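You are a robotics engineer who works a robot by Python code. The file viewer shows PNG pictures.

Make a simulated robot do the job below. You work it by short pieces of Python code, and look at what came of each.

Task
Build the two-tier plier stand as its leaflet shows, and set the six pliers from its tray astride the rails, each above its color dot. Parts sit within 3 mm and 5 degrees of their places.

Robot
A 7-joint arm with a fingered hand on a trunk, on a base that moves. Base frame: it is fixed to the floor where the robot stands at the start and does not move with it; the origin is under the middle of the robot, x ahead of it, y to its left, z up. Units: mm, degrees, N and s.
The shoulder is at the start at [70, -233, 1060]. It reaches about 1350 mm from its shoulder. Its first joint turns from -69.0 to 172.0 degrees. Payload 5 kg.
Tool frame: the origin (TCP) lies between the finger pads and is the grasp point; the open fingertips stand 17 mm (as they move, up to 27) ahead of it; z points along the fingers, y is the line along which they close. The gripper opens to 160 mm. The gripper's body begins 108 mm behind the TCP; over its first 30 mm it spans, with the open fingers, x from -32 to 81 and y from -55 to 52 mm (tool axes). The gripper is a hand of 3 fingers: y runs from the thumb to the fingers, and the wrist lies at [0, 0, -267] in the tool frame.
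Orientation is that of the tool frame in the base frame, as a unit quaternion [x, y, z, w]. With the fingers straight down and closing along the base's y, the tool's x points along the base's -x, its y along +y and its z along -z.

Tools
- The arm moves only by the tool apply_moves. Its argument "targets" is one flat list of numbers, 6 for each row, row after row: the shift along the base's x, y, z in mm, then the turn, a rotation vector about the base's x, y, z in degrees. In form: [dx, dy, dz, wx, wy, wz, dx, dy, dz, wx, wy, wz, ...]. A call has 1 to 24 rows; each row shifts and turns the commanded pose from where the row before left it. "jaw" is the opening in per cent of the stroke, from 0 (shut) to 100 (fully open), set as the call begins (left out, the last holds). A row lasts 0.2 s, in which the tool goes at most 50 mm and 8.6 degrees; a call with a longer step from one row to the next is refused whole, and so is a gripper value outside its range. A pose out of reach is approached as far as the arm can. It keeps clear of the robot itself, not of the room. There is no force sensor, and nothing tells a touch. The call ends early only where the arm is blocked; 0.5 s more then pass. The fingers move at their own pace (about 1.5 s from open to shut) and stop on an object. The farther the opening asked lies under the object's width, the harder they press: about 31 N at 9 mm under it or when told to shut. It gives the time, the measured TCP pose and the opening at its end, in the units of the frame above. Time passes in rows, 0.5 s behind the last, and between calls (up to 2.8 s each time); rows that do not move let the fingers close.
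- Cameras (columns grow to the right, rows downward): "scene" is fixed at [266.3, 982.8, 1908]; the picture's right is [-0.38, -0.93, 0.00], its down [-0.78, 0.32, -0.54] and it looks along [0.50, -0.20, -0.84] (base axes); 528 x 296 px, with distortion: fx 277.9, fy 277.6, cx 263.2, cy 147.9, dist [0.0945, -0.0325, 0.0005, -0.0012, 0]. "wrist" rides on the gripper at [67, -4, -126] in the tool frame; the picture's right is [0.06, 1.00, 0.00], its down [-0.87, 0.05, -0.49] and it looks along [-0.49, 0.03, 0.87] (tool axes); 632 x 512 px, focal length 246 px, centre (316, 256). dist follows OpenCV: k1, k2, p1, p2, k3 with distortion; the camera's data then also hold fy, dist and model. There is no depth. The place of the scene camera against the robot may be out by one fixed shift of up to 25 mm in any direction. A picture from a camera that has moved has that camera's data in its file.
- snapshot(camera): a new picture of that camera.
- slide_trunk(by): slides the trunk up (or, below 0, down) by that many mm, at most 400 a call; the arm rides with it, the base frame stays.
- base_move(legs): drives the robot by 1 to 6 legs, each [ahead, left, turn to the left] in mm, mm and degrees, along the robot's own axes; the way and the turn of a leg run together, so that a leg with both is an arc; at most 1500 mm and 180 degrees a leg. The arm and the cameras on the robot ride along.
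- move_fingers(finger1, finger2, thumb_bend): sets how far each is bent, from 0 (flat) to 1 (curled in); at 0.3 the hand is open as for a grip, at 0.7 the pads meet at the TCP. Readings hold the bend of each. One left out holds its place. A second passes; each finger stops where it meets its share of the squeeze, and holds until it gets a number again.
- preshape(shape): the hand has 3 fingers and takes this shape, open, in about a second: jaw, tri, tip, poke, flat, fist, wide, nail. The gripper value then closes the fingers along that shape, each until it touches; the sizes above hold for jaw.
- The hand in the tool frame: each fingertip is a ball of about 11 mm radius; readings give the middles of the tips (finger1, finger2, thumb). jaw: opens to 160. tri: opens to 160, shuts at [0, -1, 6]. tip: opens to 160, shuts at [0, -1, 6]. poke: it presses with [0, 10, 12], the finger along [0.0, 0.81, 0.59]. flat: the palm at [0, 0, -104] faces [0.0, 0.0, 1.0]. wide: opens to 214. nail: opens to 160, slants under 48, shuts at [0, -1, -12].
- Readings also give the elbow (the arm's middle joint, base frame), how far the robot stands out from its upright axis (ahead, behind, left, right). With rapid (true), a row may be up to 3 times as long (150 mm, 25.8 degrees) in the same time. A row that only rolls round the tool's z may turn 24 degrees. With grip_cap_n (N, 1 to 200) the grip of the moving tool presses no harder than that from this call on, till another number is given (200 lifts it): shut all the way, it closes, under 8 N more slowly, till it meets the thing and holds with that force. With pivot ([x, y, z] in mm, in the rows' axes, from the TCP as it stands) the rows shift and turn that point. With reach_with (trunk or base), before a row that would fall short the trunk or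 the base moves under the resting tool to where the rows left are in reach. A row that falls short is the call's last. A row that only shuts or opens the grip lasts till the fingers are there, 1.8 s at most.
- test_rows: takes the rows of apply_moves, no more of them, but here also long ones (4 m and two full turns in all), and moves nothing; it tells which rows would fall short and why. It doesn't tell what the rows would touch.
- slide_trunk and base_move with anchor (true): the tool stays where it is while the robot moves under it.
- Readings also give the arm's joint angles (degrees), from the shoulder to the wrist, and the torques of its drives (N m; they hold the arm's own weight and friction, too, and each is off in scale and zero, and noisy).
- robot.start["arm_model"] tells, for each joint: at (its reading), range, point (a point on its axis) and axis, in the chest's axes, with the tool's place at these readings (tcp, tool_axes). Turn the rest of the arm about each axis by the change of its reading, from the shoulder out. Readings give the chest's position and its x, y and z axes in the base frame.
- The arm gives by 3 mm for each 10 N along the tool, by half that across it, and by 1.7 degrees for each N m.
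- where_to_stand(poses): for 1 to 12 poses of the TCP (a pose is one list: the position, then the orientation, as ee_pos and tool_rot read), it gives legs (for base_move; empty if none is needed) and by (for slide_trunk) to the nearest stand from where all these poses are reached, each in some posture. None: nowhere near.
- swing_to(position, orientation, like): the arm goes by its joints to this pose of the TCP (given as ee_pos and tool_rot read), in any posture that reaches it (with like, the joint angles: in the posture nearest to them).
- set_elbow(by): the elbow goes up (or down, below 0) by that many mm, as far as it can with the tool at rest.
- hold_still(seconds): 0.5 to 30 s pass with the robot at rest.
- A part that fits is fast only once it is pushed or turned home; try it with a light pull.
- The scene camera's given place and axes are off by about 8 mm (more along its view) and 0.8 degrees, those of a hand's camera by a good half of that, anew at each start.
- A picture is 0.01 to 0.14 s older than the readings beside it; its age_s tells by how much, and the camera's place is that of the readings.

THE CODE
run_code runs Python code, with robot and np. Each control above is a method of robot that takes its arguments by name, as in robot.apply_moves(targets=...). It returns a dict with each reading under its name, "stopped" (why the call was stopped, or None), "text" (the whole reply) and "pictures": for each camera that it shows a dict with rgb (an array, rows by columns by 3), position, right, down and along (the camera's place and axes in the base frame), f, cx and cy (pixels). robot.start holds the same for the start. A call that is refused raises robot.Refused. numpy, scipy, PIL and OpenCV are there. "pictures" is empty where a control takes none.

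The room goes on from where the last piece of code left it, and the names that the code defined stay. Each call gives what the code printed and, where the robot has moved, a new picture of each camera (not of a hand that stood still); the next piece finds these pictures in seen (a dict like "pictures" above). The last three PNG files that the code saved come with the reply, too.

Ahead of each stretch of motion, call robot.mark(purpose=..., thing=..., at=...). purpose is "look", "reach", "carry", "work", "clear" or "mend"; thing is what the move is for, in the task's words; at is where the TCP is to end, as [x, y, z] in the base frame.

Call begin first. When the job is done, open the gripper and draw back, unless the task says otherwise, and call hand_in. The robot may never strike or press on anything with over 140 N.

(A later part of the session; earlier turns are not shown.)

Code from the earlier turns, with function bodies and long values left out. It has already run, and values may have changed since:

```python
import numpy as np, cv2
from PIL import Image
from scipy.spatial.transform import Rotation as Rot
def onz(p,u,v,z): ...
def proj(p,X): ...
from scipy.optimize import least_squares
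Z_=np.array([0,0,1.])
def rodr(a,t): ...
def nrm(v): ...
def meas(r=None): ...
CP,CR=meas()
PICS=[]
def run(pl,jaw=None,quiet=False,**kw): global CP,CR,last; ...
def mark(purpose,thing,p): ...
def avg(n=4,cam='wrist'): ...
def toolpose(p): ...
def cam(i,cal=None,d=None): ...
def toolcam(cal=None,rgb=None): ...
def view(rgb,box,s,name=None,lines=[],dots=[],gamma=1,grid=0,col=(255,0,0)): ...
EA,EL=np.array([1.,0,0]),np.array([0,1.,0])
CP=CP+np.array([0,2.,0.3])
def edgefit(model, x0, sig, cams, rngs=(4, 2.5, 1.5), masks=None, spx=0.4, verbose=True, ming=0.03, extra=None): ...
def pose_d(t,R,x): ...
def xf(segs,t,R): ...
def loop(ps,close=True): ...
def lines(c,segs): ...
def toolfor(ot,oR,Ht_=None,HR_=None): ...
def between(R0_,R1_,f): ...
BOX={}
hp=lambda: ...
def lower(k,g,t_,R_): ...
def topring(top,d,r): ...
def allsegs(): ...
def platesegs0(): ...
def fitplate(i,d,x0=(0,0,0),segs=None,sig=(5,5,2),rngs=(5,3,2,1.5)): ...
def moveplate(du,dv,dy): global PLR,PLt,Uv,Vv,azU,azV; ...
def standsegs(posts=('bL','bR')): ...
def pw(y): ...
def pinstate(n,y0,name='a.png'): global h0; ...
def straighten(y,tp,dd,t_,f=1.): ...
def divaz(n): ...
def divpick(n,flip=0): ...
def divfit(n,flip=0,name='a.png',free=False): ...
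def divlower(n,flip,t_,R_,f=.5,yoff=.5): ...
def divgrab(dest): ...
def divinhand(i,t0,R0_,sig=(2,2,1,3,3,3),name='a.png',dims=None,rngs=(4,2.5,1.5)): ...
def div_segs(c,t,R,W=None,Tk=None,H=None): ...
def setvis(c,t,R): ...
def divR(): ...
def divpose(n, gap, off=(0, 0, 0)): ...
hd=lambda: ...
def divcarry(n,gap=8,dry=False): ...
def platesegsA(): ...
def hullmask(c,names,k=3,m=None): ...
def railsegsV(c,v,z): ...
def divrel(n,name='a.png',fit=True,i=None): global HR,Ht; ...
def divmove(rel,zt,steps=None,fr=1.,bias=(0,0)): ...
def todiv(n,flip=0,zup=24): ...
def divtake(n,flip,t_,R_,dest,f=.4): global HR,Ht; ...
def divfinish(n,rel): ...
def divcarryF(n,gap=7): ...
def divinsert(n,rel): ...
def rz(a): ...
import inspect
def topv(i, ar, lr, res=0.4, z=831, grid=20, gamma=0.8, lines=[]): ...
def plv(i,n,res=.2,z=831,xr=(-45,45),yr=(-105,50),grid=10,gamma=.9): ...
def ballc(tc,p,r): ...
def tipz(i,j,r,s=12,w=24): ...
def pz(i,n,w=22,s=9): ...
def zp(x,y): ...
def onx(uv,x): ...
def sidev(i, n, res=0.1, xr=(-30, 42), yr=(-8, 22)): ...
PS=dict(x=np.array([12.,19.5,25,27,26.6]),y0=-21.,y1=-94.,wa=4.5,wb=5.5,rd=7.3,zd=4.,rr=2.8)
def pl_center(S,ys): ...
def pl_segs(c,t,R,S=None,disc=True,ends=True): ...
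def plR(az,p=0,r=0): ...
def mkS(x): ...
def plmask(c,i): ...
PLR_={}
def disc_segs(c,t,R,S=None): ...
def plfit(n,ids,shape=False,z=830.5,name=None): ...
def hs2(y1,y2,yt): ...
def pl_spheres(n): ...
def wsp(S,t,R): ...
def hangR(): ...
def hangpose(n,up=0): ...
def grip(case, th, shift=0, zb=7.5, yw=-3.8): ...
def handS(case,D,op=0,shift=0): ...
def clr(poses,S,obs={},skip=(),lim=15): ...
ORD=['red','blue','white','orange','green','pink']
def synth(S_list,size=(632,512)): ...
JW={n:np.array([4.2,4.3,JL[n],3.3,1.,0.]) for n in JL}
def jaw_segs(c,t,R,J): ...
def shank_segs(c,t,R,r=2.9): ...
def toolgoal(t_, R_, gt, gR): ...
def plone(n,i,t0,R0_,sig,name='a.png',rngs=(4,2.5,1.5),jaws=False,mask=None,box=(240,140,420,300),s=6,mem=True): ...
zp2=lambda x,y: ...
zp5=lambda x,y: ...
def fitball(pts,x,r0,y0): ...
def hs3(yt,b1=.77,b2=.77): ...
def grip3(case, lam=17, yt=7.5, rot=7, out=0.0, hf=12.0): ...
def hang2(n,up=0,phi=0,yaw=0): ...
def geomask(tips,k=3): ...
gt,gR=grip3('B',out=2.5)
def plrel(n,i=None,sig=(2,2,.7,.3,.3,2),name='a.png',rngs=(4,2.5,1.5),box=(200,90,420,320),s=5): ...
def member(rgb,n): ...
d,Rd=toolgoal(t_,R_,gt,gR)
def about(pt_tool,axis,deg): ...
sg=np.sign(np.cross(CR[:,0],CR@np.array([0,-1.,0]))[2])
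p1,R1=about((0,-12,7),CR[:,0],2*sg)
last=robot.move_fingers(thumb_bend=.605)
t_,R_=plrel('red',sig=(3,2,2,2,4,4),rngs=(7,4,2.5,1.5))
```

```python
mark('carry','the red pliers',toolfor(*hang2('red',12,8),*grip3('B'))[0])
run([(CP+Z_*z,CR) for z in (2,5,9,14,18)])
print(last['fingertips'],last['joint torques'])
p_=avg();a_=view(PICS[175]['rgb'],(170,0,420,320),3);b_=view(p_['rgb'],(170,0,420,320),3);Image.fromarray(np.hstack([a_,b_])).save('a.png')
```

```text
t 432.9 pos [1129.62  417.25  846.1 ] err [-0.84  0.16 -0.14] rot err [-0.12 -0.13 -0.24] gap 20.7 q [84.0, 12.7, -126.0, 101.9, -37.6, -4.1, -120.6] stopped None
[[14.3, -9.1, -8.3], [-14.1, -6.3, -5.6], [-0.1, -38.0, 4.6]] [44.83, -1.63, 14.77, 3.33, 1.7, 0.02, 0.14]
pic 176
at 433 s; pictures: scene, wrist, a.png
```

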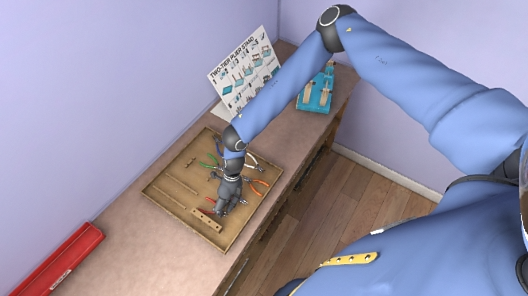

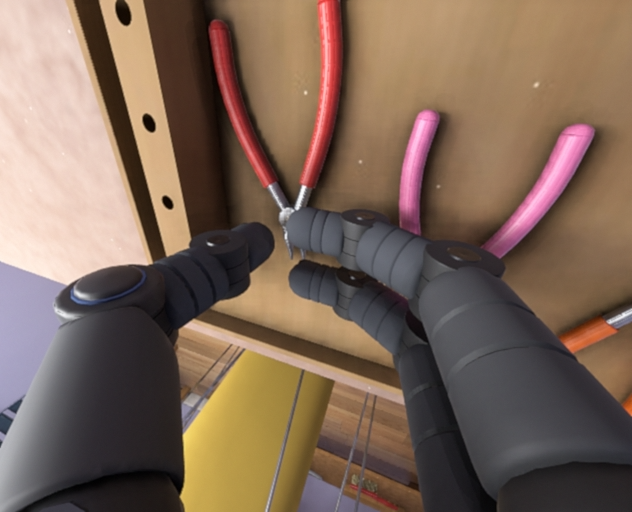

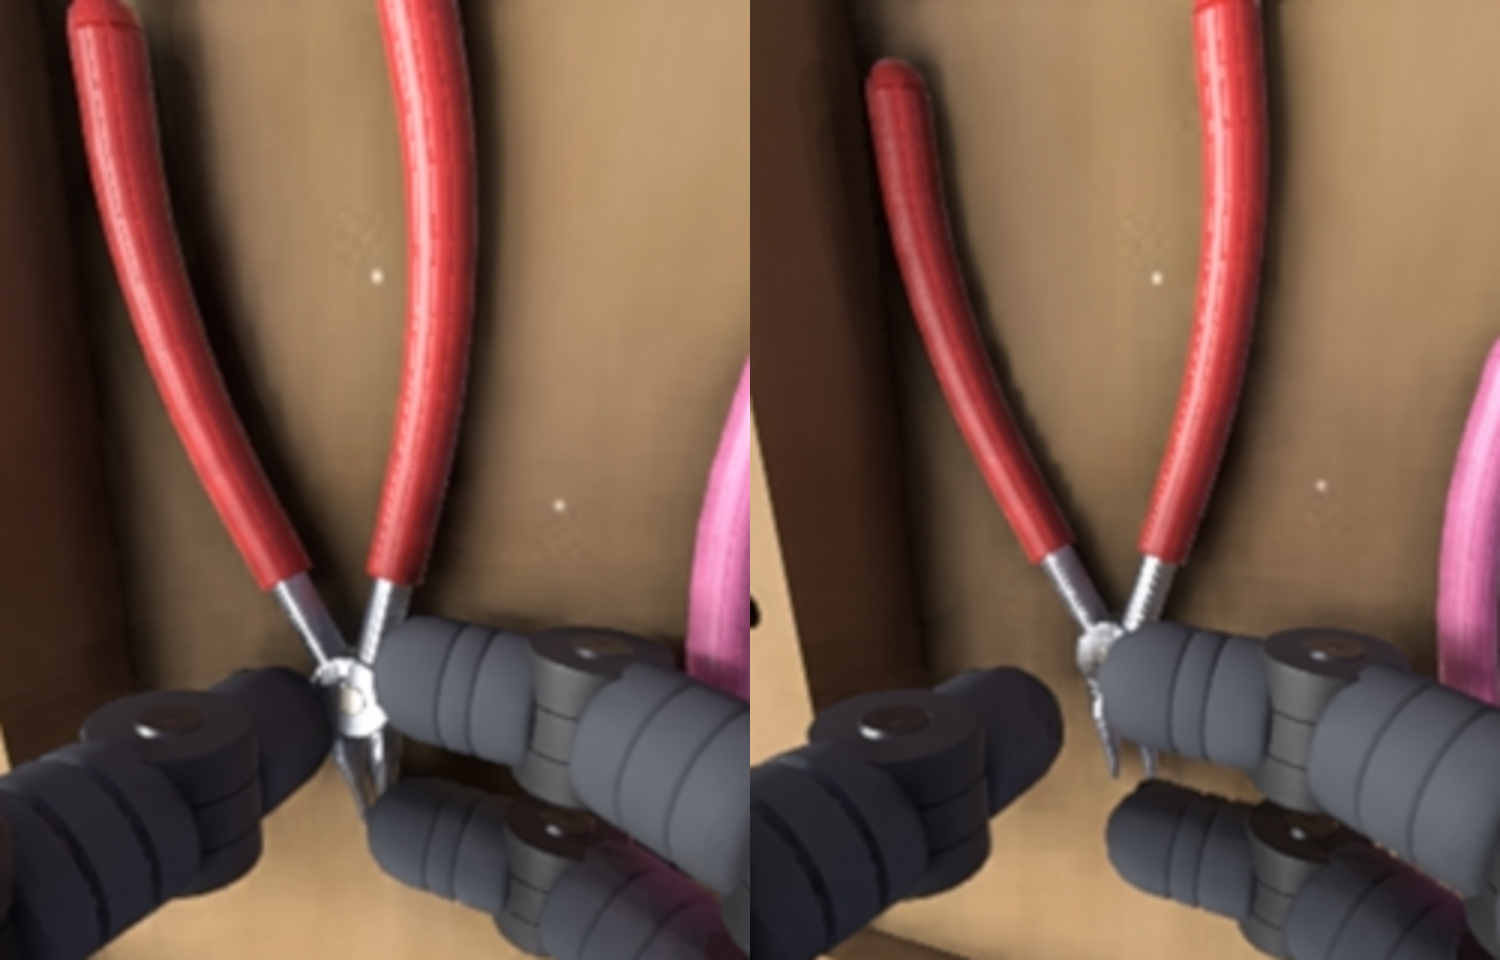

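```python
last=robot.hold_still(seconds=1.0);print(last['text'])
p_=avg()
tc=toolcam()
ims=[]
for i in (174,175,176,177):
    tp=PICS[i]['tips'];ims.append(view(PICS[i]['rgb'],(220,180,360,320),5,None,lines=[ballc(tc,tp[0],10.2),ballc(tc,tp[1],10.2),ballc(tc,tp[2],11.3)],gamma=.55,col=(0,255,0)))
Image.fromarray(np.vstack([np.hstack(ims[:2]),np.hstack(ims[2:])])).save('a.png')
```

```text
time: 433.9
ee_pos: [693.1, 985.0, 846.0]
tool_rot: [0.942, 0.293, -0.047, -0.159]
finger_gap: 18.2
shape: fingers
bend: [0.77, 0.77, 0.6]
fingertips: [[15.0, -4.0, -5.4], [-15.5, -3.6, -4.8], [0.0, -32.2, 6.0]]
joint angles: [84.0, 12.7, -126.0, 101.9, -37.5, -4.1, -120.6]
joint torques: [45.58, -1.92, 14.64, 3.38, 1.49, -0.22, 0.07]
elbow: [816.5, 549.0, 1442.8]
trunk travel left (down, up): [-914.0, 26.0]
robot x, y, heading: [149.4, 767.4, 9.5]
stands out: [702.0, 280.0, 280.0, 416.0]
chest position: [159.0, 766.8, 1520.0]
chest axes: [[0.9859, 0.1672, -0.0048], [-0.1672, 0.9859, 0.0021], [0.0051, -0.0012, 1.0]]
pic 177
at 434 s; pictures: scene, wrist, a.png
```

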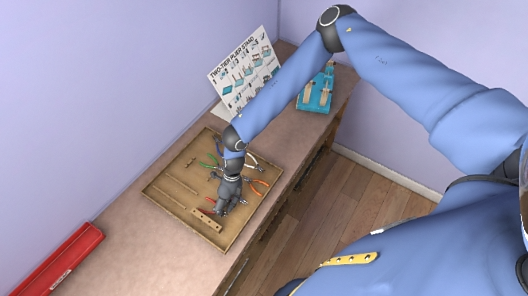

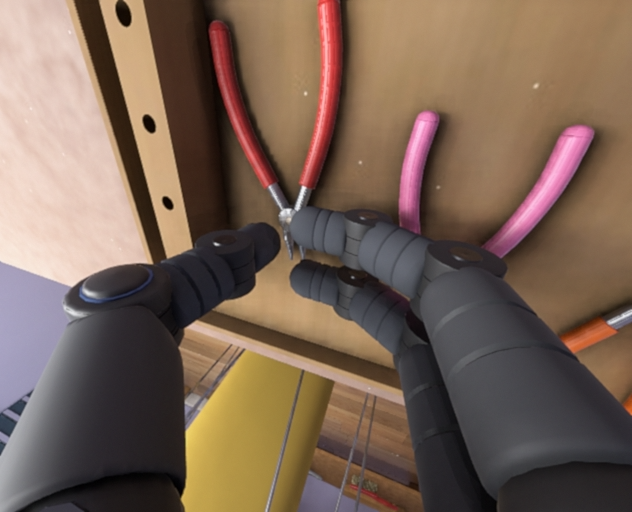

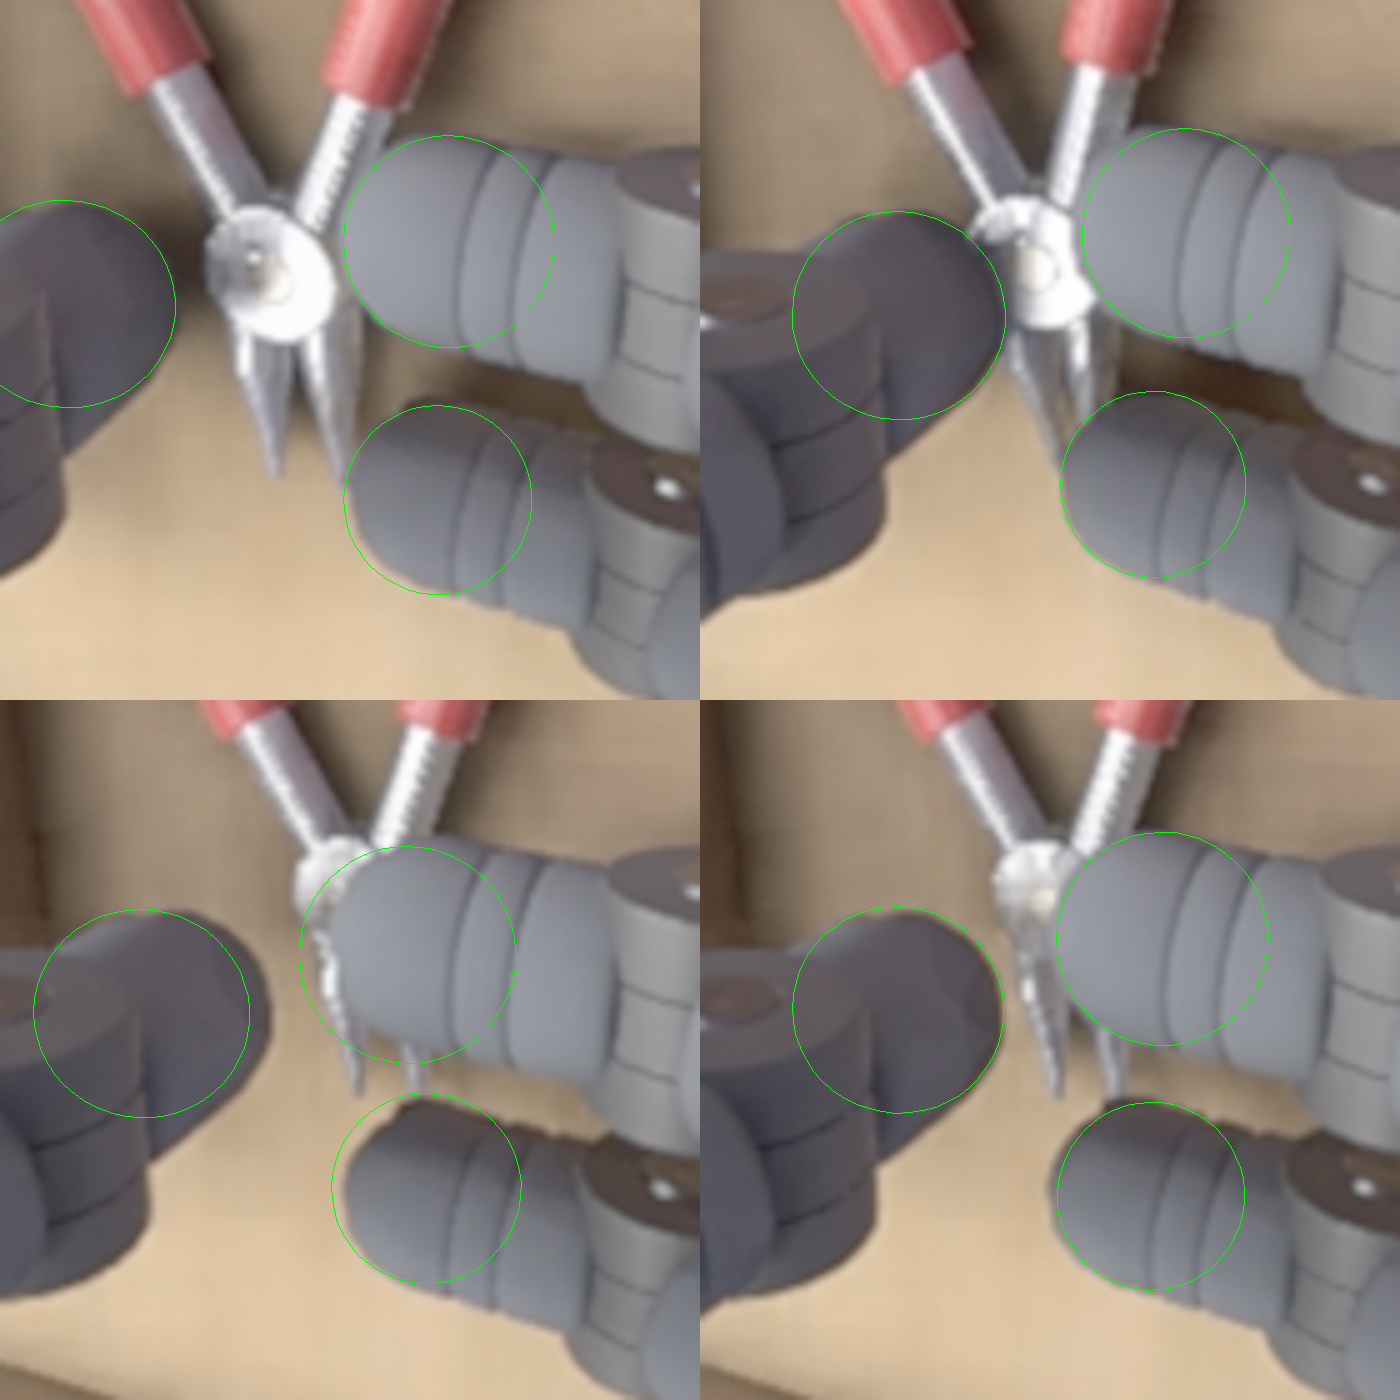

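```python
t174,R174=plrel('red',174,sig=(3,2,1.5,.5,.5,2),rngs=(7,4,2.5,1.5),name=None) if False else (None,None)
tc=toolcam()
def prefit(i,t0,R0_,pts,uvs,sig=(4,4,2,5,8,5)):
    pts=np.array(pts,float);uvs=np.array(uvs,float)
    def f(x):
        t,R=pose_d(t0,R0_,x);return np.r_[(proj(tc,t+pts@R.T)-uvs).ravel()/.7,x/np.array(sig)]
    s_=least_squares(f,np.zeros(6));print(s_.x.round(1),s_.fun[:-6].round(1));return pose_d(t0,R0_,s_.x)
gt,gR=grip3('B',lam=19)
z5=lambda x,y:((x-700)/5-.5+220,y/5-.5+180)
t5,R5=prefit(175,gt,gR,[(0,0,4),(11.4,-19.7,0),(-11.4,-19.7,0),(26.2,-89.5,0)],[z5(1037,268),z5(928,62),z5(1117,58),(205.5,8)])
for k in range(2): t5,R5=plone('red',175,t5,R5,(1,1,2,3,4,2),'a.png',(3,2,1.5),box=(170,0,390,320),s=3.5)
tt,RR=toolpose(PICS[175]);tp=PICS[175]['tips']
print('world',tt+RR@t5,'normal',(RR@R5)[:,2],'pitch',np.degrees(np.arcsin((RR@R5)[2,1])),'roll',np.degrees(np.arcsin((RR@R5)[2,0])))
print('tips in plier',((tp-t5)@R5).round(1),'tips z',(tt+tp@RR.T)[:,2])
```

```text
[-4.  -2.3  4.5 -1.5  9.2  0.5] [-2.6 -1.   0.5 -2.6  2.8  2.1 -0.8  0.8]
d [ 0.48  1.33 -0.55  4.63 -1.09  4.49 -0.46] n [161, 8]
d [ 2.67  0.18 -3.01  1.74 -4.58  0.93  0.23] n [182, 10]
world [1139.04  434.81  832.26] normal [0.08 0.08 0.99] pitch 5.174202525763256 roll -3.28747100848872
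tips in plier [[-18.   -2.6   2.8]
 [-10.1  26.1   1.3]
 [ 15.2   5.4   6.8]] tips z [835.89 836.51 838.62]
at 434 s; pictures: a.png
```

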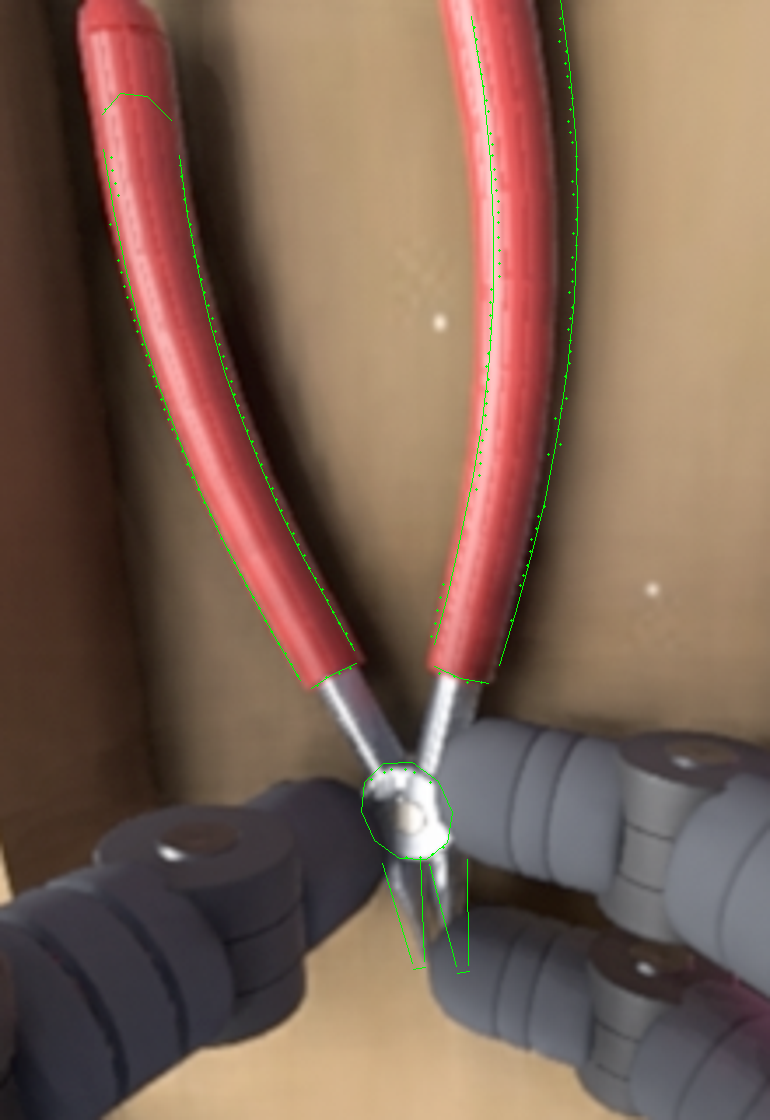

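```python
z35=lambda x,y:(x/3.5-.5+170,y/3.5-.5)
for r0 in (-20,-35,25,45):
    t5,R5=prefit(175,gt,gR@rodr(np.array([0,1.,0]),np.radians(r0)),[(0,0,4),(11.4,-19.7,0),(-11.4,-19.7,0),(26.2,-89.5,0),(4.15,27.5,0),(-25.6,-60,0)],[z5(1037,268),z35(335,672),z35(461,672),z35(122,18),z5(1060,468),z35(513,260)],(4,4,3,10,20,10))
    print(r0,'pitch',np.degrees(np.arcsin((RR@R5)[2,1])),'roll',np.degrees(np.arcsin((RR@R5)[2,0])),tt+RR@t5)
a_=view(PICS[174]['rgb'],(245,180,325,290),9,None,gamma=.7);b_=view(PICS[175]['rgb'],(250,180,330,290),9,None,gamma=.7);Image.fromarray(np.hstack([a_,b_])).save('a.png')
```

```text
[-2.7 -3.2  8.7 -3.4 39.8  2.2] [-3.8 -0.1  2.1 -3.4  0.1  2.5 -1.1  1.2  1.2 -0.4  1.2 -0.4]
-20 pitch -3.7879661695025977 roll -19.691532202820238 [1142.3   431.07  838.99]
[-0.4 -3.2  9.1 -3.1 54.8  2.7] [-3.8 -0.1  2.1 -3.4  0.1  2.5 -1.1  1.2  1.2 -0.4  1.2 -0.4]
-35 pitch -3.7827494601616936 roll -19.67351986227773 [1142.3   431.08  838.99]
[-8.1 -3.2  4.3 -3.9 -5.1  0.7] [-3.8 -0.1  2.1 -3.4  0.1  2.6 -1.   1.2  1.2 -0.3  1.2 -0.5]
25 pitch -3.7874755658792814 roll -19.756339111401914 [1142.3   431.04  839.04]
[ -9.1  -3.2   1.2  -4.  -25.1   0. ] [-3.8 -0.   2.1 -3.3  0.1  2.6 -1.   1.2  1.2 -0.3  1.2 -0.5]
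45 pitch -3.784154568558409 roll -19.779770400041567 [1142.3   431.03  839.06]
at 434 s; pictures: a.png
```

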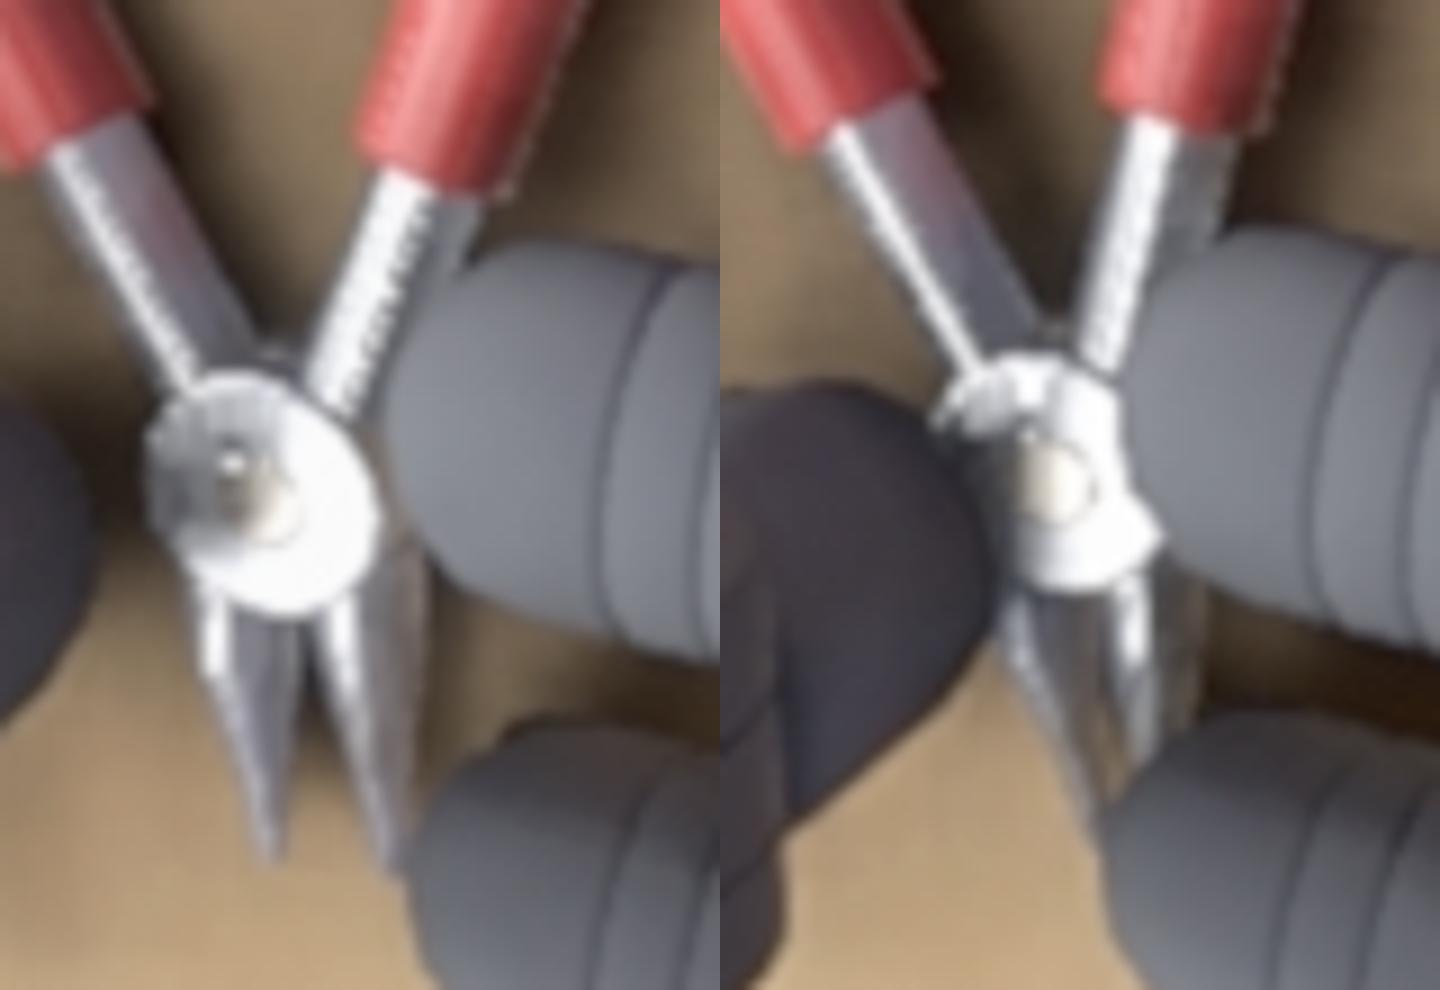

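```python
def pl_segs(c,t,R,S=None,disc=True,ends=True,al=0.):
    S=S or PS;out=[];ys=np.linspace(S['y0']-2,S['y1']+S['wa']+1,11);xs,dx=pl_center(S,ys);n_=np.array([0,0,1.])
    for sg in(1,-1):
        Rh=R@rodr(Z_,np.radians(-sg*al/2));o=(c['position']-t)@Rh;sgs=[]
        P_=np.c_[sg*xs,ys,0*ys];Tn=np.c_[-sg*dx,-np.ones(len(ys)),0*ys];Tn/=np.linalg.norm(Tn,axis=1)[:,None];M=np.cross(Tn,n_)
        d=o-P_;dm=(d*M).sum(1);dn=d[:,2];k_=np.sqrt((S['wa']*dn)**2+(S['wb']*dm)**2)
        off=M*(S['wa']**2*dn/k_)[:,None]-n_*(S['wb']**2*dm/k_)[:,None]
        sgs+=loop(list(P_+off),False)+loop(list(P_-off),False)
        if ends:
            ce=np.array([sg*pl_center(S,np.array([S['y1']+S['wa']]))[0][0],S['y1']+S['wa'],0]);A=np.array([S['wa'],S['wa'],S['wb']]);dd=nrm((o-ce)/A)
            e1=nrm(Tn[-1]-dd*(Tn[-1]@dd));e2=np.cross(dd,e1)
            sgs+=loop([ce+A*1.02*(e1*np.cos(a)+e2*np.sin(a)) for a in np.radians([-60,-20,20,60])],False)
            x0,d0=pl_center(S,np.array([S['y0']]));c0=np.array([sg*x0[0],S['y0'],0]);t0=nrm(np.array([-sg*d0[0],-1,0]));m0=np.cross(t0,n_);a0=np.arctan2((o-c0)[2]/S['wb'],(o-c0)@m0/S['wa'])
            sgs+=loop([c0+m0*S['wa']*np.cos(a0+a)+n_*S['wb']*np.sin(a0+a) for a in np.radians([-55,0,55])],False)
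        out+=xf(sgs,t,Rh)
    if disc: out+=disc_segs(c,t,R,S)
    return out
def jaw_segs(c,t,R,J,al=0.):
    out=[]
    for sg in(1,-1):
        Rh=R@rodr(Z_,np.radians(sg*al/2));o=(c['position']-t)@Rh
        a=np.array([sg*J[0],9.,0]);b=np.array([sg*J[1],J[2]-1,J[5]]);d=nrm(b-a);s_=nrm(np.cross(d,o-a));v=nrm(o-b);e=nrm(d-v*(d@v))
        out+=xf([(a+s_*J[3]*k_,b+s_*J[4]*k_) for k_ in(1,-1)]+[(b+e*J[4]+s_*1.,b+e*J[4]-s_*1.)],t,Rh)
    return out
def plone(n,i,t0,R0_,sig,name='a.png',rngs=(4,2.5,1.5),mask=None,box=(240,140,420,300),s=6,mem=True,al=0.,sal=.01):
    p_=PICS[i];tc=toolcam(rgb=p_['rgb']);m=geomask(p_['tips']) if mask is None else mask;cm=dict(tc,rgb=member(p_['rgb'],n) if mem else p_['rgb'])
    def mod(x,j):
        t,R=pose_d(t0,R0_,x[:6]);S=dict(PS,wa=PS['wa']-.25+x[6],wb=PS['wb']-.25+x[6])
        return pl_segs(tc,t,R,S,disc=False,al=al+x[7]) if j==0 else disc_segs(tc,t,R)
    x=edgefit(mod,np.zeros(8),list(sig)+[.1,sal],[cm,tc],rngs,masks=[m,m],ming=.04,verbose=False)
    t,R=pose_d(t0,R0_,x[:6]);plone.al=al+x[7];print('d',x[:7].round(2),'hinge',plone.al.round(1),'n',[len(e) for e in edgefit.E])
    if name: view(p_['rgb'],box,s,name,lines=lines(tc,mod(x,0)+mod(x,1)+jaw_segs(tc,t,R,JW[n],plone.al)),dots=[e[:,1:] for e in edgefit.E if len(e)],gamma=.8,col=(0,255,0))
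    return t,R
def prefit(t0,R0_,pts,sgn,uvs,sig=(4,4,2,5,8,5,10)):
    pts=np.array(pts,float);uvs=np.array(uvs,float)
    def f(x):
        t,R=pose_d(t0,R0_,x[:6]);P_=np.array([t+R@rodr(Z_,np.radians(s_*x[6]/2))@q for q,s_ in zip(pts,sgn)]);return np.r_[(proj(tc,P_)-uvs).ravel()/.7,x/np.array(sig)]
    s_=least_squares(f,np.zeros(7));print(s_.x.round(1),s_.fun[:-7].round(1));return (*pose_d(t0,R0_,s_.x[:6]),s_.x[6])
t5,R5,al=prefit(gt,gR,[(0,0,4),(11.4,-19.7,0),(-11.4,-19.7,0),(26.2,-89.5,0),(4.15,27.5,0),(-25.6,-60,0)],[0,-1,1,-1,1,1],[z5(1037,268),z35(335,672),z35(461,672),z35(122,18),z5(1060,468),z35(513,260)])
t5,R5=plone('red',175,t5,R5,(1,1,2,3,4,2),'a.png',(3,2,1.5),box=(170,0,390,320),s=3.5,al=al,sal=3)
print('world',tt+RR@t5,'pitch',np.degrees(np.arcsin((RR@R5)[2,1])),'roll',np.degrees(np.arcsin((RR@R5)[2,0])))
print('tips in plier',((tp-t5)@R5).round(1),'tips z',(tt+tp@RR.T)[:,2])
```

```text
[-4.6 -2.6  5.6 -2.1 10.8  2.4  4.5] [-2.7 -0.4  0.6 -2.4  0.7 -0.8 -0.5  0.   2.   1.4  0.1  1.6]
d [ 3.45  2.48 -3.42  6.35 -6.82  3.96 -0.02] hinge 3.3 n [188, 10]
world [1138.83  434.25  833.23] pitch 4.520347479905291 roll -3.851420964734113
tips in plier [[-17.5  -2.8   1.7]
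 [ -9.3  25.8   0.6]
 [ 15.8   4.8   6.1]] tips z [835.89 836.51 838.62]
at 434 s; pictures: a.png
```

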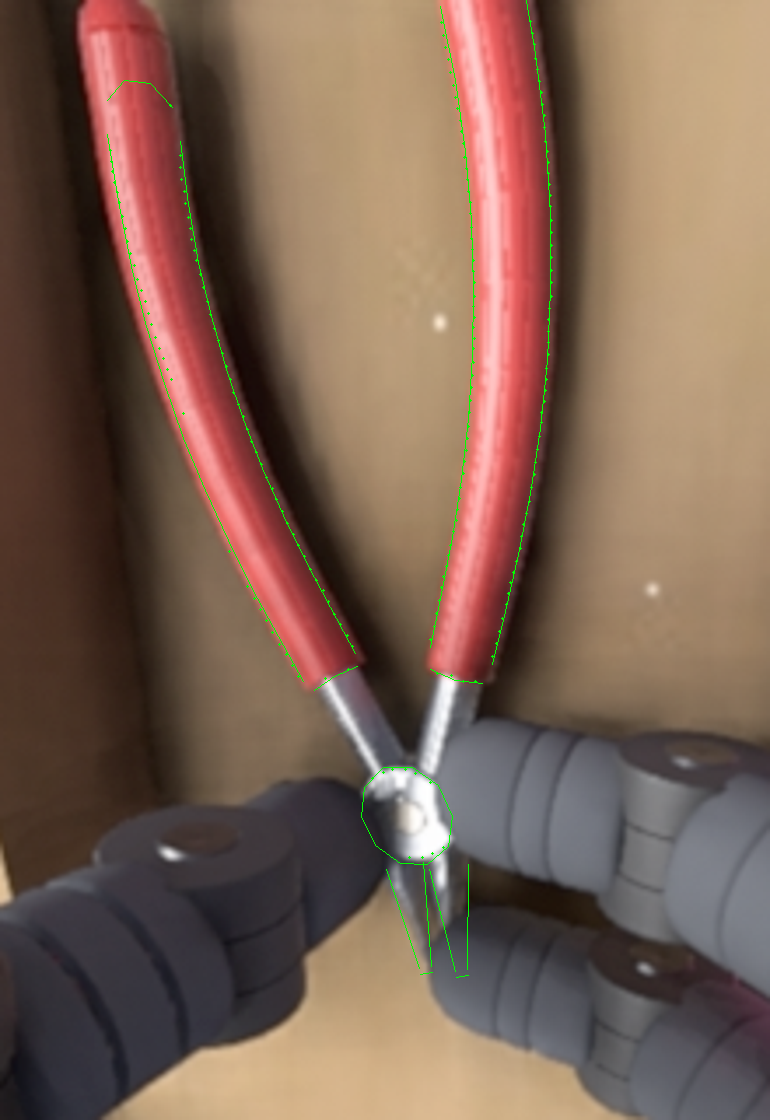

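```python
t0w,R0w=np.array([1136.4,437.,830.5]),plR(-172.)
t5,R5,al=prefit((t0w-tt)@RR,RR.T@R0w,[(0,0,4),(11.4,-19.7,0),(-11.4,-19.7,0),(26.2,-89.5,0),(4.15,27.,0)],[0,-1,1,-1,1],[z5(1037,268),z35(335,674),z35(461,676),z35(118,22),z5(1060,468)],(4,4,1.5,3,4,5,10))
for k in range(2): t5,R5=plone('red',175,t5,R5,(1,.5,.7,1,2,2),'a.png',(4,2,1.5),box=(170,0,390,320),s=3.5,al=al,sal=3);al=plone.al
print('world',tt+RR@t5,'pitch',np.degrees(np.arcsin((RR@R5)[2,1])),'roll',np.degrees(np.arcsin((RR@R5)[2,0])))
print('tips in plier',((tp-t5)@R5).round(1),'tips z',(tt+tp@RR.T)[:,2])
```

```text
[-3.1 -2.3  2.4 -3.5 -1.8  0.3  7.7] [-1.3  0.6 -0.9  0.7  1.  -0.6  0.3  0.2  0.8 -1.2]
d [  1.25   0.14  -1.2    0.29 -10.65  -0.69  -0.07] hinge 9.7 n [230, 9]
d [ 0.11  0.06 -0.38 -0.47 -1.5  -0.21 -0.07] hinge 10.0 n [230, 9]
world [1138.75  435.73  831.4 ] pitch -3.556071123132621 roll 13.990457451512269
tips in plier [[-16.9  -4.8   8.5]
 [-11.1  24.4   9.6]
 [ 15.6   5.5   3.9]] tips z [835.89 836.51 838.62]
at 434 s; pictures: a.png
```

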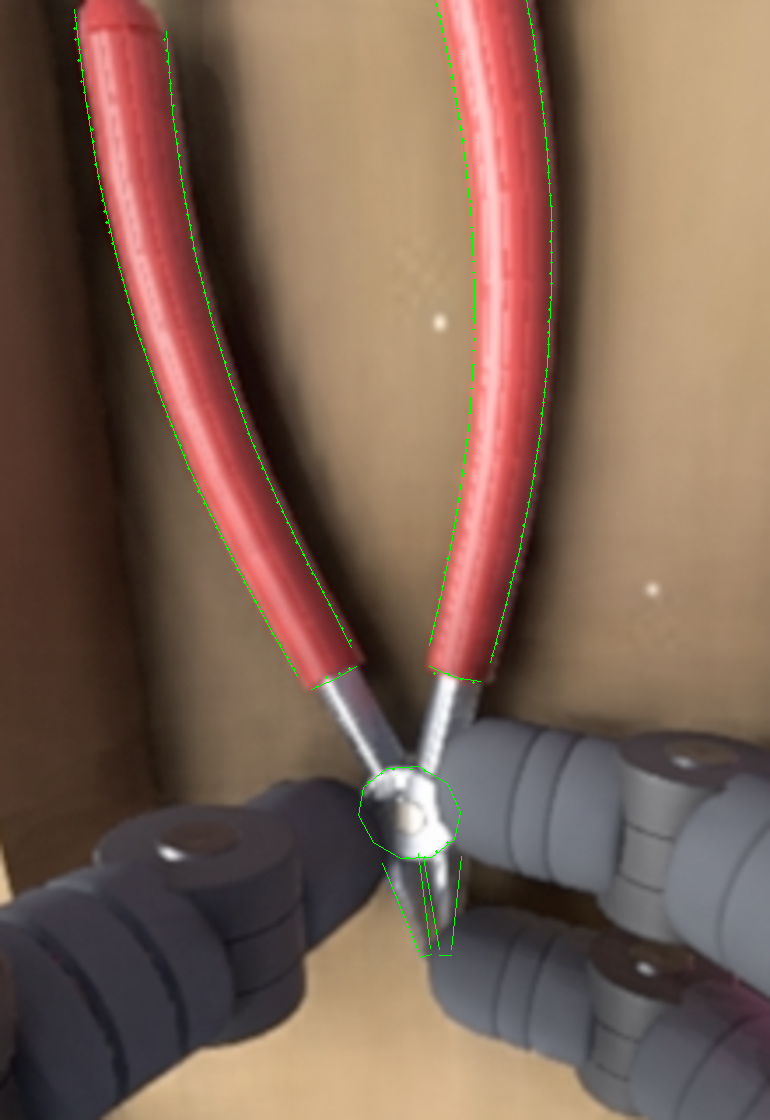

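```python
PLR_['red']=(np.array([1137.,438.,830.5]),plR(-172.))
t_,R_=plrel('red',177,sig=(3,2,.7,.3,.3,4),rngs=(7,4,2.5,1.5),name='b.png')
gt,gR=grip3('B',lam=18,yt=3.5,rot=8,out=4.5)
print([((np.array(q)-gt)@gR).round(1) for q in((15,-4.3,-5),(-15,-4.3,-5),(0,-47,5),(0,-33,5))])
d,Rd=toolgoal(t_,R_,gt,gR);print(d,Rot.from_matrix(Rd).as_rotvec(degrees=True))
obs={m:wsp(pl_spheres(m),*PLR_[m]) for m in ORD}
tt,RR=toolpose(PICS[177]);print(clr([(tt+d,Rd@RR)],hs3(-47),obs,lim=12))
```

```text
d [ 1.08 -1.14 -0.37  0.41 -0.33  0.05 -0.02] hinge 0.0 n [196, 8]
plier at [1137.98  439.23  830.13] az -171.9 | f1 [-21.2  -3.9  22.9] f2 [-17.2  26.4  21.8] thumb [10.9  6.7 21. ]
[array([-21.9,  -8.6,   7.1]), array([-17.7,  21.1,   7.1]), array([23.5,  0.2, 10.8]), array([10.3,  2.1,  6.5])]
[  4.56  -0.42 -15.34] [-0.69  0.7   0.08]
{'pink': (-0.5, 0, [15, 25, -22]), 'red': (2.6, 0, [15, -5, -6]), 'table': (4.9, 0, [15, -5, -6])}
at 434 s; pictures: b.png
```

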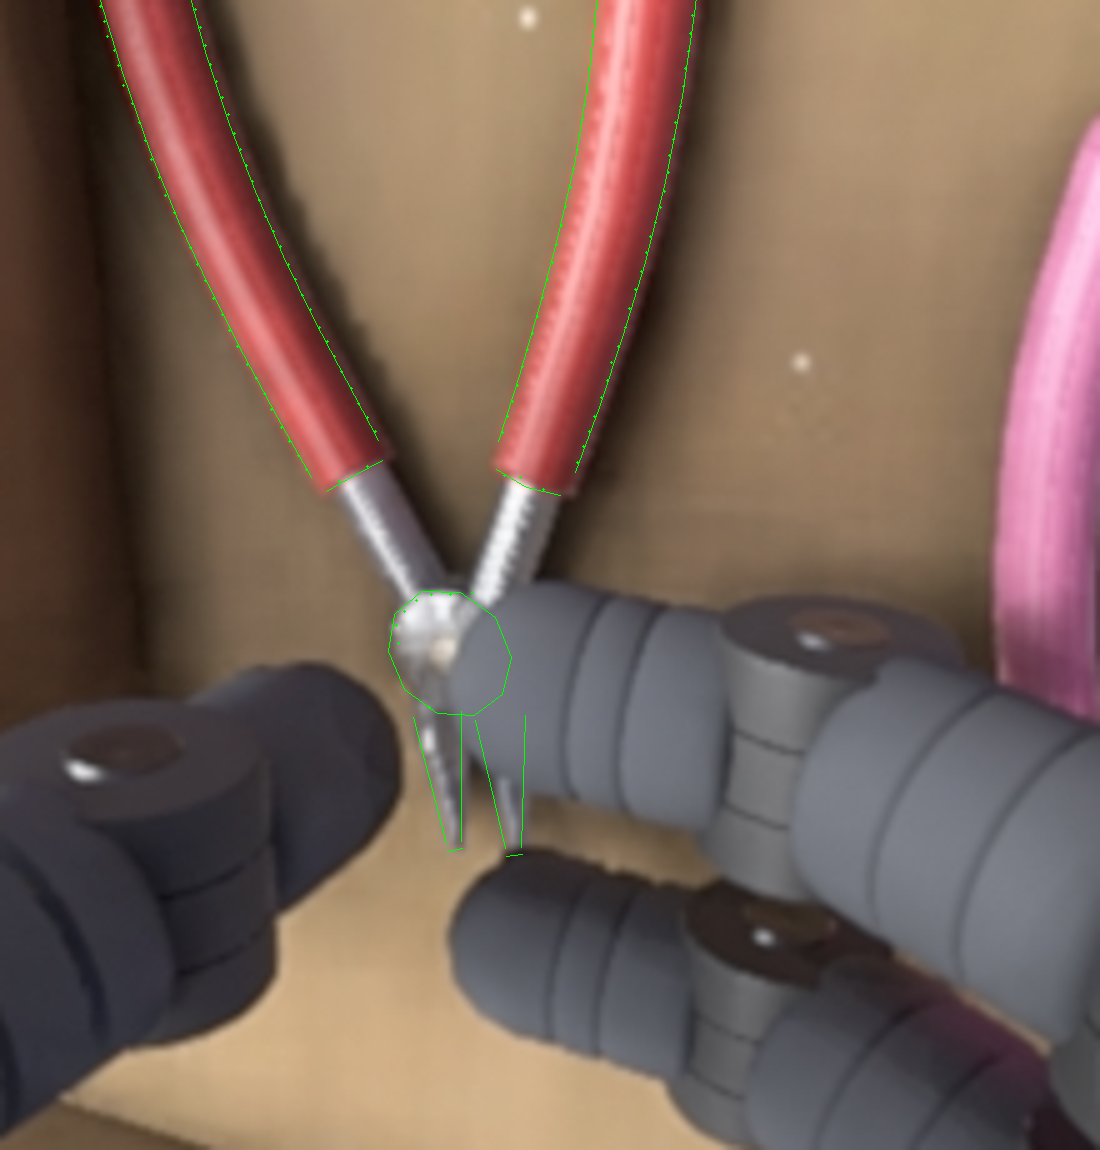

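```python
tc=toolcam()
def floorpt(i,uv,z=826.3): return onz(cam(i),uv,z)
def blobc(i,u,v,w=6):
    g=PICS[i]['rgb'][v-w:v+w+1,u-w:u+w+1].astype(float).sum(2);g=np.clip(g-np.median(g)-25,0,None);Y,X=np.mgrid[-w:w+1,-w:w+1];return np.array([u+(g*X).sum()/g.sum(),v+(g*Y).sum()/g.sum()])
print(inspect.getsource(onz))
sp={172:[(302,91),(354,156),(512,84)],173:[(293,86),(353,161),(542,76)],174:[(291,91),(353,168),(552,82)],175:[(296,92),(356,168),(557,83)],177:[(305,93),(360,162),(536,85)]}
pk0=PLR_['pink']
for i in sp:
    F=np.array([floorpt(i,blobc(i,*q)) for q in sp[i]]);print(i,F.round(1).tolist())
    tt,RR=toolpose(PICS[i]);t0,R0_=pk0
    if i>173: t0=t0-EL*(3 if i==174 else 5);R0_=plR(-180.5 if i==174 else -183)
    t,R=plone('pink',i,(t0-tt)@RR,RR.T@R0_,(3,3,.7,.3,.3,4),'a.png' if i==177 else None,(9,5,2.5,1.5),box=(350,80,632,300),s=4);print('   pink',tt+RR@t,np.degrees(np.arctan2((RR@R)[1,1],(RR@R)[0,1])))
    Pk=(tt+RR@t,RR@R);print('   clr',clr([(tt,RR)],hs3(-47),{'pink':wsp(pl_spheres('pink'),*Pk)},lim=30,skip=tuple(BOX)))
```

```text
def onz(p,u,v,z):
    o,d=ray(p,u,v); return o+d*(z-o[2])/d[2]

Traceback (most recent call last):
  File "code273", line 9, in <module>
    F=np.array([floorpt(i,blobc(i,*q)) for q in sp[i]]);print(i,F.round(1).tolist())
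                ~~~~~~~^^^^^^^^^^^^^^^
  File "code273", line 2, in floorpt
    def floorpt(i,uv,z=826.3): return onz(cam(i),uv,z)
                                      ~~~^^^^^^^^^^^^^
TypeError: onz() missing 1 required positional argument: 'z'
at 434 s; pictures: none, as the robot has not moved
```

```python
def floorpt(i,uv,z=826.3): return onz(cam(i),uv[0],uv[1],z)
for i in sp:
    F=np.array([floorpt(i,blobc(i,*q)) for q in sp[i]]);print(i,F.round(1).tolist())
    tt,RR=toolpose(PICS[i]);t0,R0_=pk0
    if i>173: t0=t0-EL*(2 if i==174 else 4);R0_=plR(-180.5 if i==174 else -183)
    t,R=plone('pink',i,(t0-tt)@RR,RR.T@R0_,(3,3,.7,.3,.3,4),'a.png' if i==177 else None,(9,5,2.5,1.5),box=(350,80,632,300),s=4);print('   pink',tt+RR@t,np.degrees(np.arctan2((RR@R)[1,1],(RR@R)[0,1])))
    Pk=(tt+RR@t,RR@R);print('   clr',clr([(tt,RR)],hs3(-47),{'pink':wsp(pl_spheres('pink'),*Pk)},lim=30,skip=tuple(BOX)))
```

```text
172 [[1201.8, 435.5, 826.3], [1173.7, 404.7, 826.3], [1207.3, 343.4, 826.3]]
d [ 1.61 -0.71  0.16  0.13 -0.09  0.11  0.28] hinge 0.0 n [139, 0]
   pink [1102.78  356.91  830.66] -178.63780206542268
   clr {'pink': (20.6, 0, [15, 20, -16])}
173 [[1200.7, 433.9, 826.3], [1172.8, 403.4, 826.3], [1206.2, 342.5, 826.3]]
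d [ 0.48  0.3  -0.74  0.14 -0.19  0.02  0.29] hinge 0.0 n [154, 0]
   pink [1101.8   355.76  829.76] -178.72930503082458
   clr {'pink': (5.1, 0, [15, 20, -16])}
174 [[1201.3, 435.7, 826.3], [1173.2, 404.9, 826.3], [1207.0, 343.6, 826.3]]
d [ 2.98 -0.46  0.1   0.12 -0.07  1.03  0.28] hinge -0.0 n [156, 0]
   pink [1102.6   356.27  830.6 ] -179.46901235404079
   clr {'pink': (1.1, 0, [15, 25, -22])}
175 [[1201.5, 435.0, 826.3], [1173.5, 404.2, 826.3], [1207.1, 342.9, 826.3]]
d [ 3.23 -0.78  0.18  0.19 -0.18  1.13  0.26] hinge 0.0 n [167, 0]
   pink [1103.06  354.47  830.68] 178.1264861940213
   clr {'pink': (3.7, 0, [15, 25, -22])}
177 [[1201.1, 434.9, 826.3], [1173.2, 404.2, 826.3], [1206.8, 343.2, 826.3]]
d [ 3.16 -0.49 -0.5   0.13 -0.19  1.21  0.28] hinge 0.0 n [156, 0]
   pink [1102.76  354.42  830.  ] 178.20620156407833
   clr {'pink': (15.9, 0, [15, 20, -16])}
at 434 s; pictures: a.png
```

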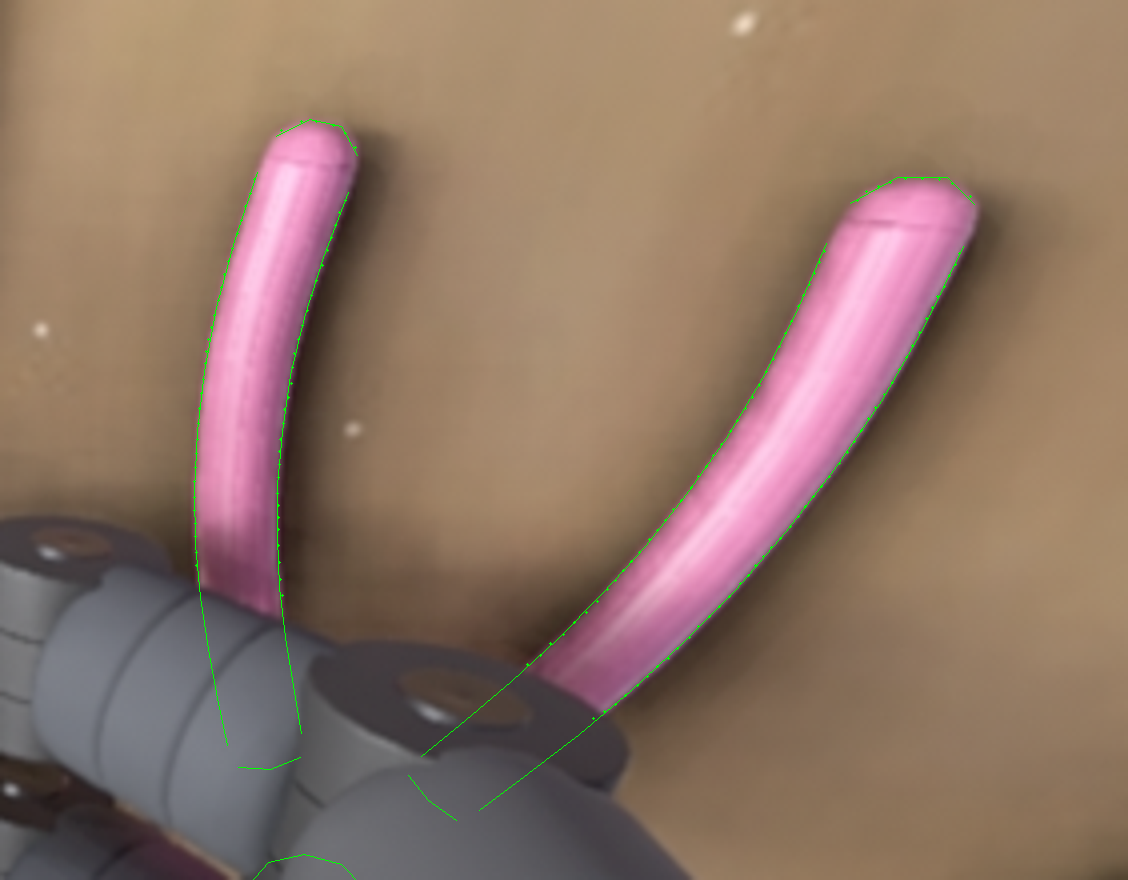

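```python
PLR_['pink']=(np.array([1102.8,354.4,830.5]),plR(178.2))
gt,gR=grip3('B',lam=17.5,yt=3.5,rot=8,out=4.)
d,Rd=toolgoal(t_,R_,gt,gR);print(d)
mark('mend','the red pliers',CP+d)
last=robot.move_fingers(thumb_bend=.53)
p0=CP.copy();R0_=CR.copy()
run([(p0+d*[min(1,f*2),min(1,f*2),f]-Z_*.6*f,between(R0_,Rd@R0_,min(1,f*2))) for f in (.2,.5,.78,.93,1)])
print(last['fingertips'],last['bend'],last['joint torques'])
t_,R_=plrel('red',sig=(3,2,1.5,.5,.5,3),rngs=(7,4,2.5,1.5));d,Rd=toolgoal(t_,R_,gt,gR);print(d,Rot.from_matrix(Rd).as_rotvec(degrees=True))
```

```text
[  4.56   0.02 -15.31]
t 436.3 pos [1134.34  415.81  835.5 ] err [-0.68 -1.29  5.17] rot err [ 0.18 -0.29  0.32] gap 29.5 q [83.3, 11.6, -126.4, 99.9, -38.0, -3.4, -121.2] stopped None
[[15.2, -4.8, -5.6], [-15.5, -3.6, -4.8], [-0.2, -45.0, 5.2]] [0.78, 0.77, 0.53] [42.84, -0.96, 10.54, 2.15, 0.8, -0.39, 0.2]
pic 178
d [ 0.1  -0.52  0.47  0.4  -0.81  0.23  0.  ] hinge 0.0 n [211, 15]
plier at [1138.48  439.4   830.97] az -171.7 | f1 [-21.8  -8.3  11.4] f2 [-18.5  22.2  10.1] thumb [21.5  1.3 13. ]
[ 0.39  0.81 -3.49] [ 0.14  0.23 -0.17]
at 436 s; pictures: scene, wrist, a.png
```

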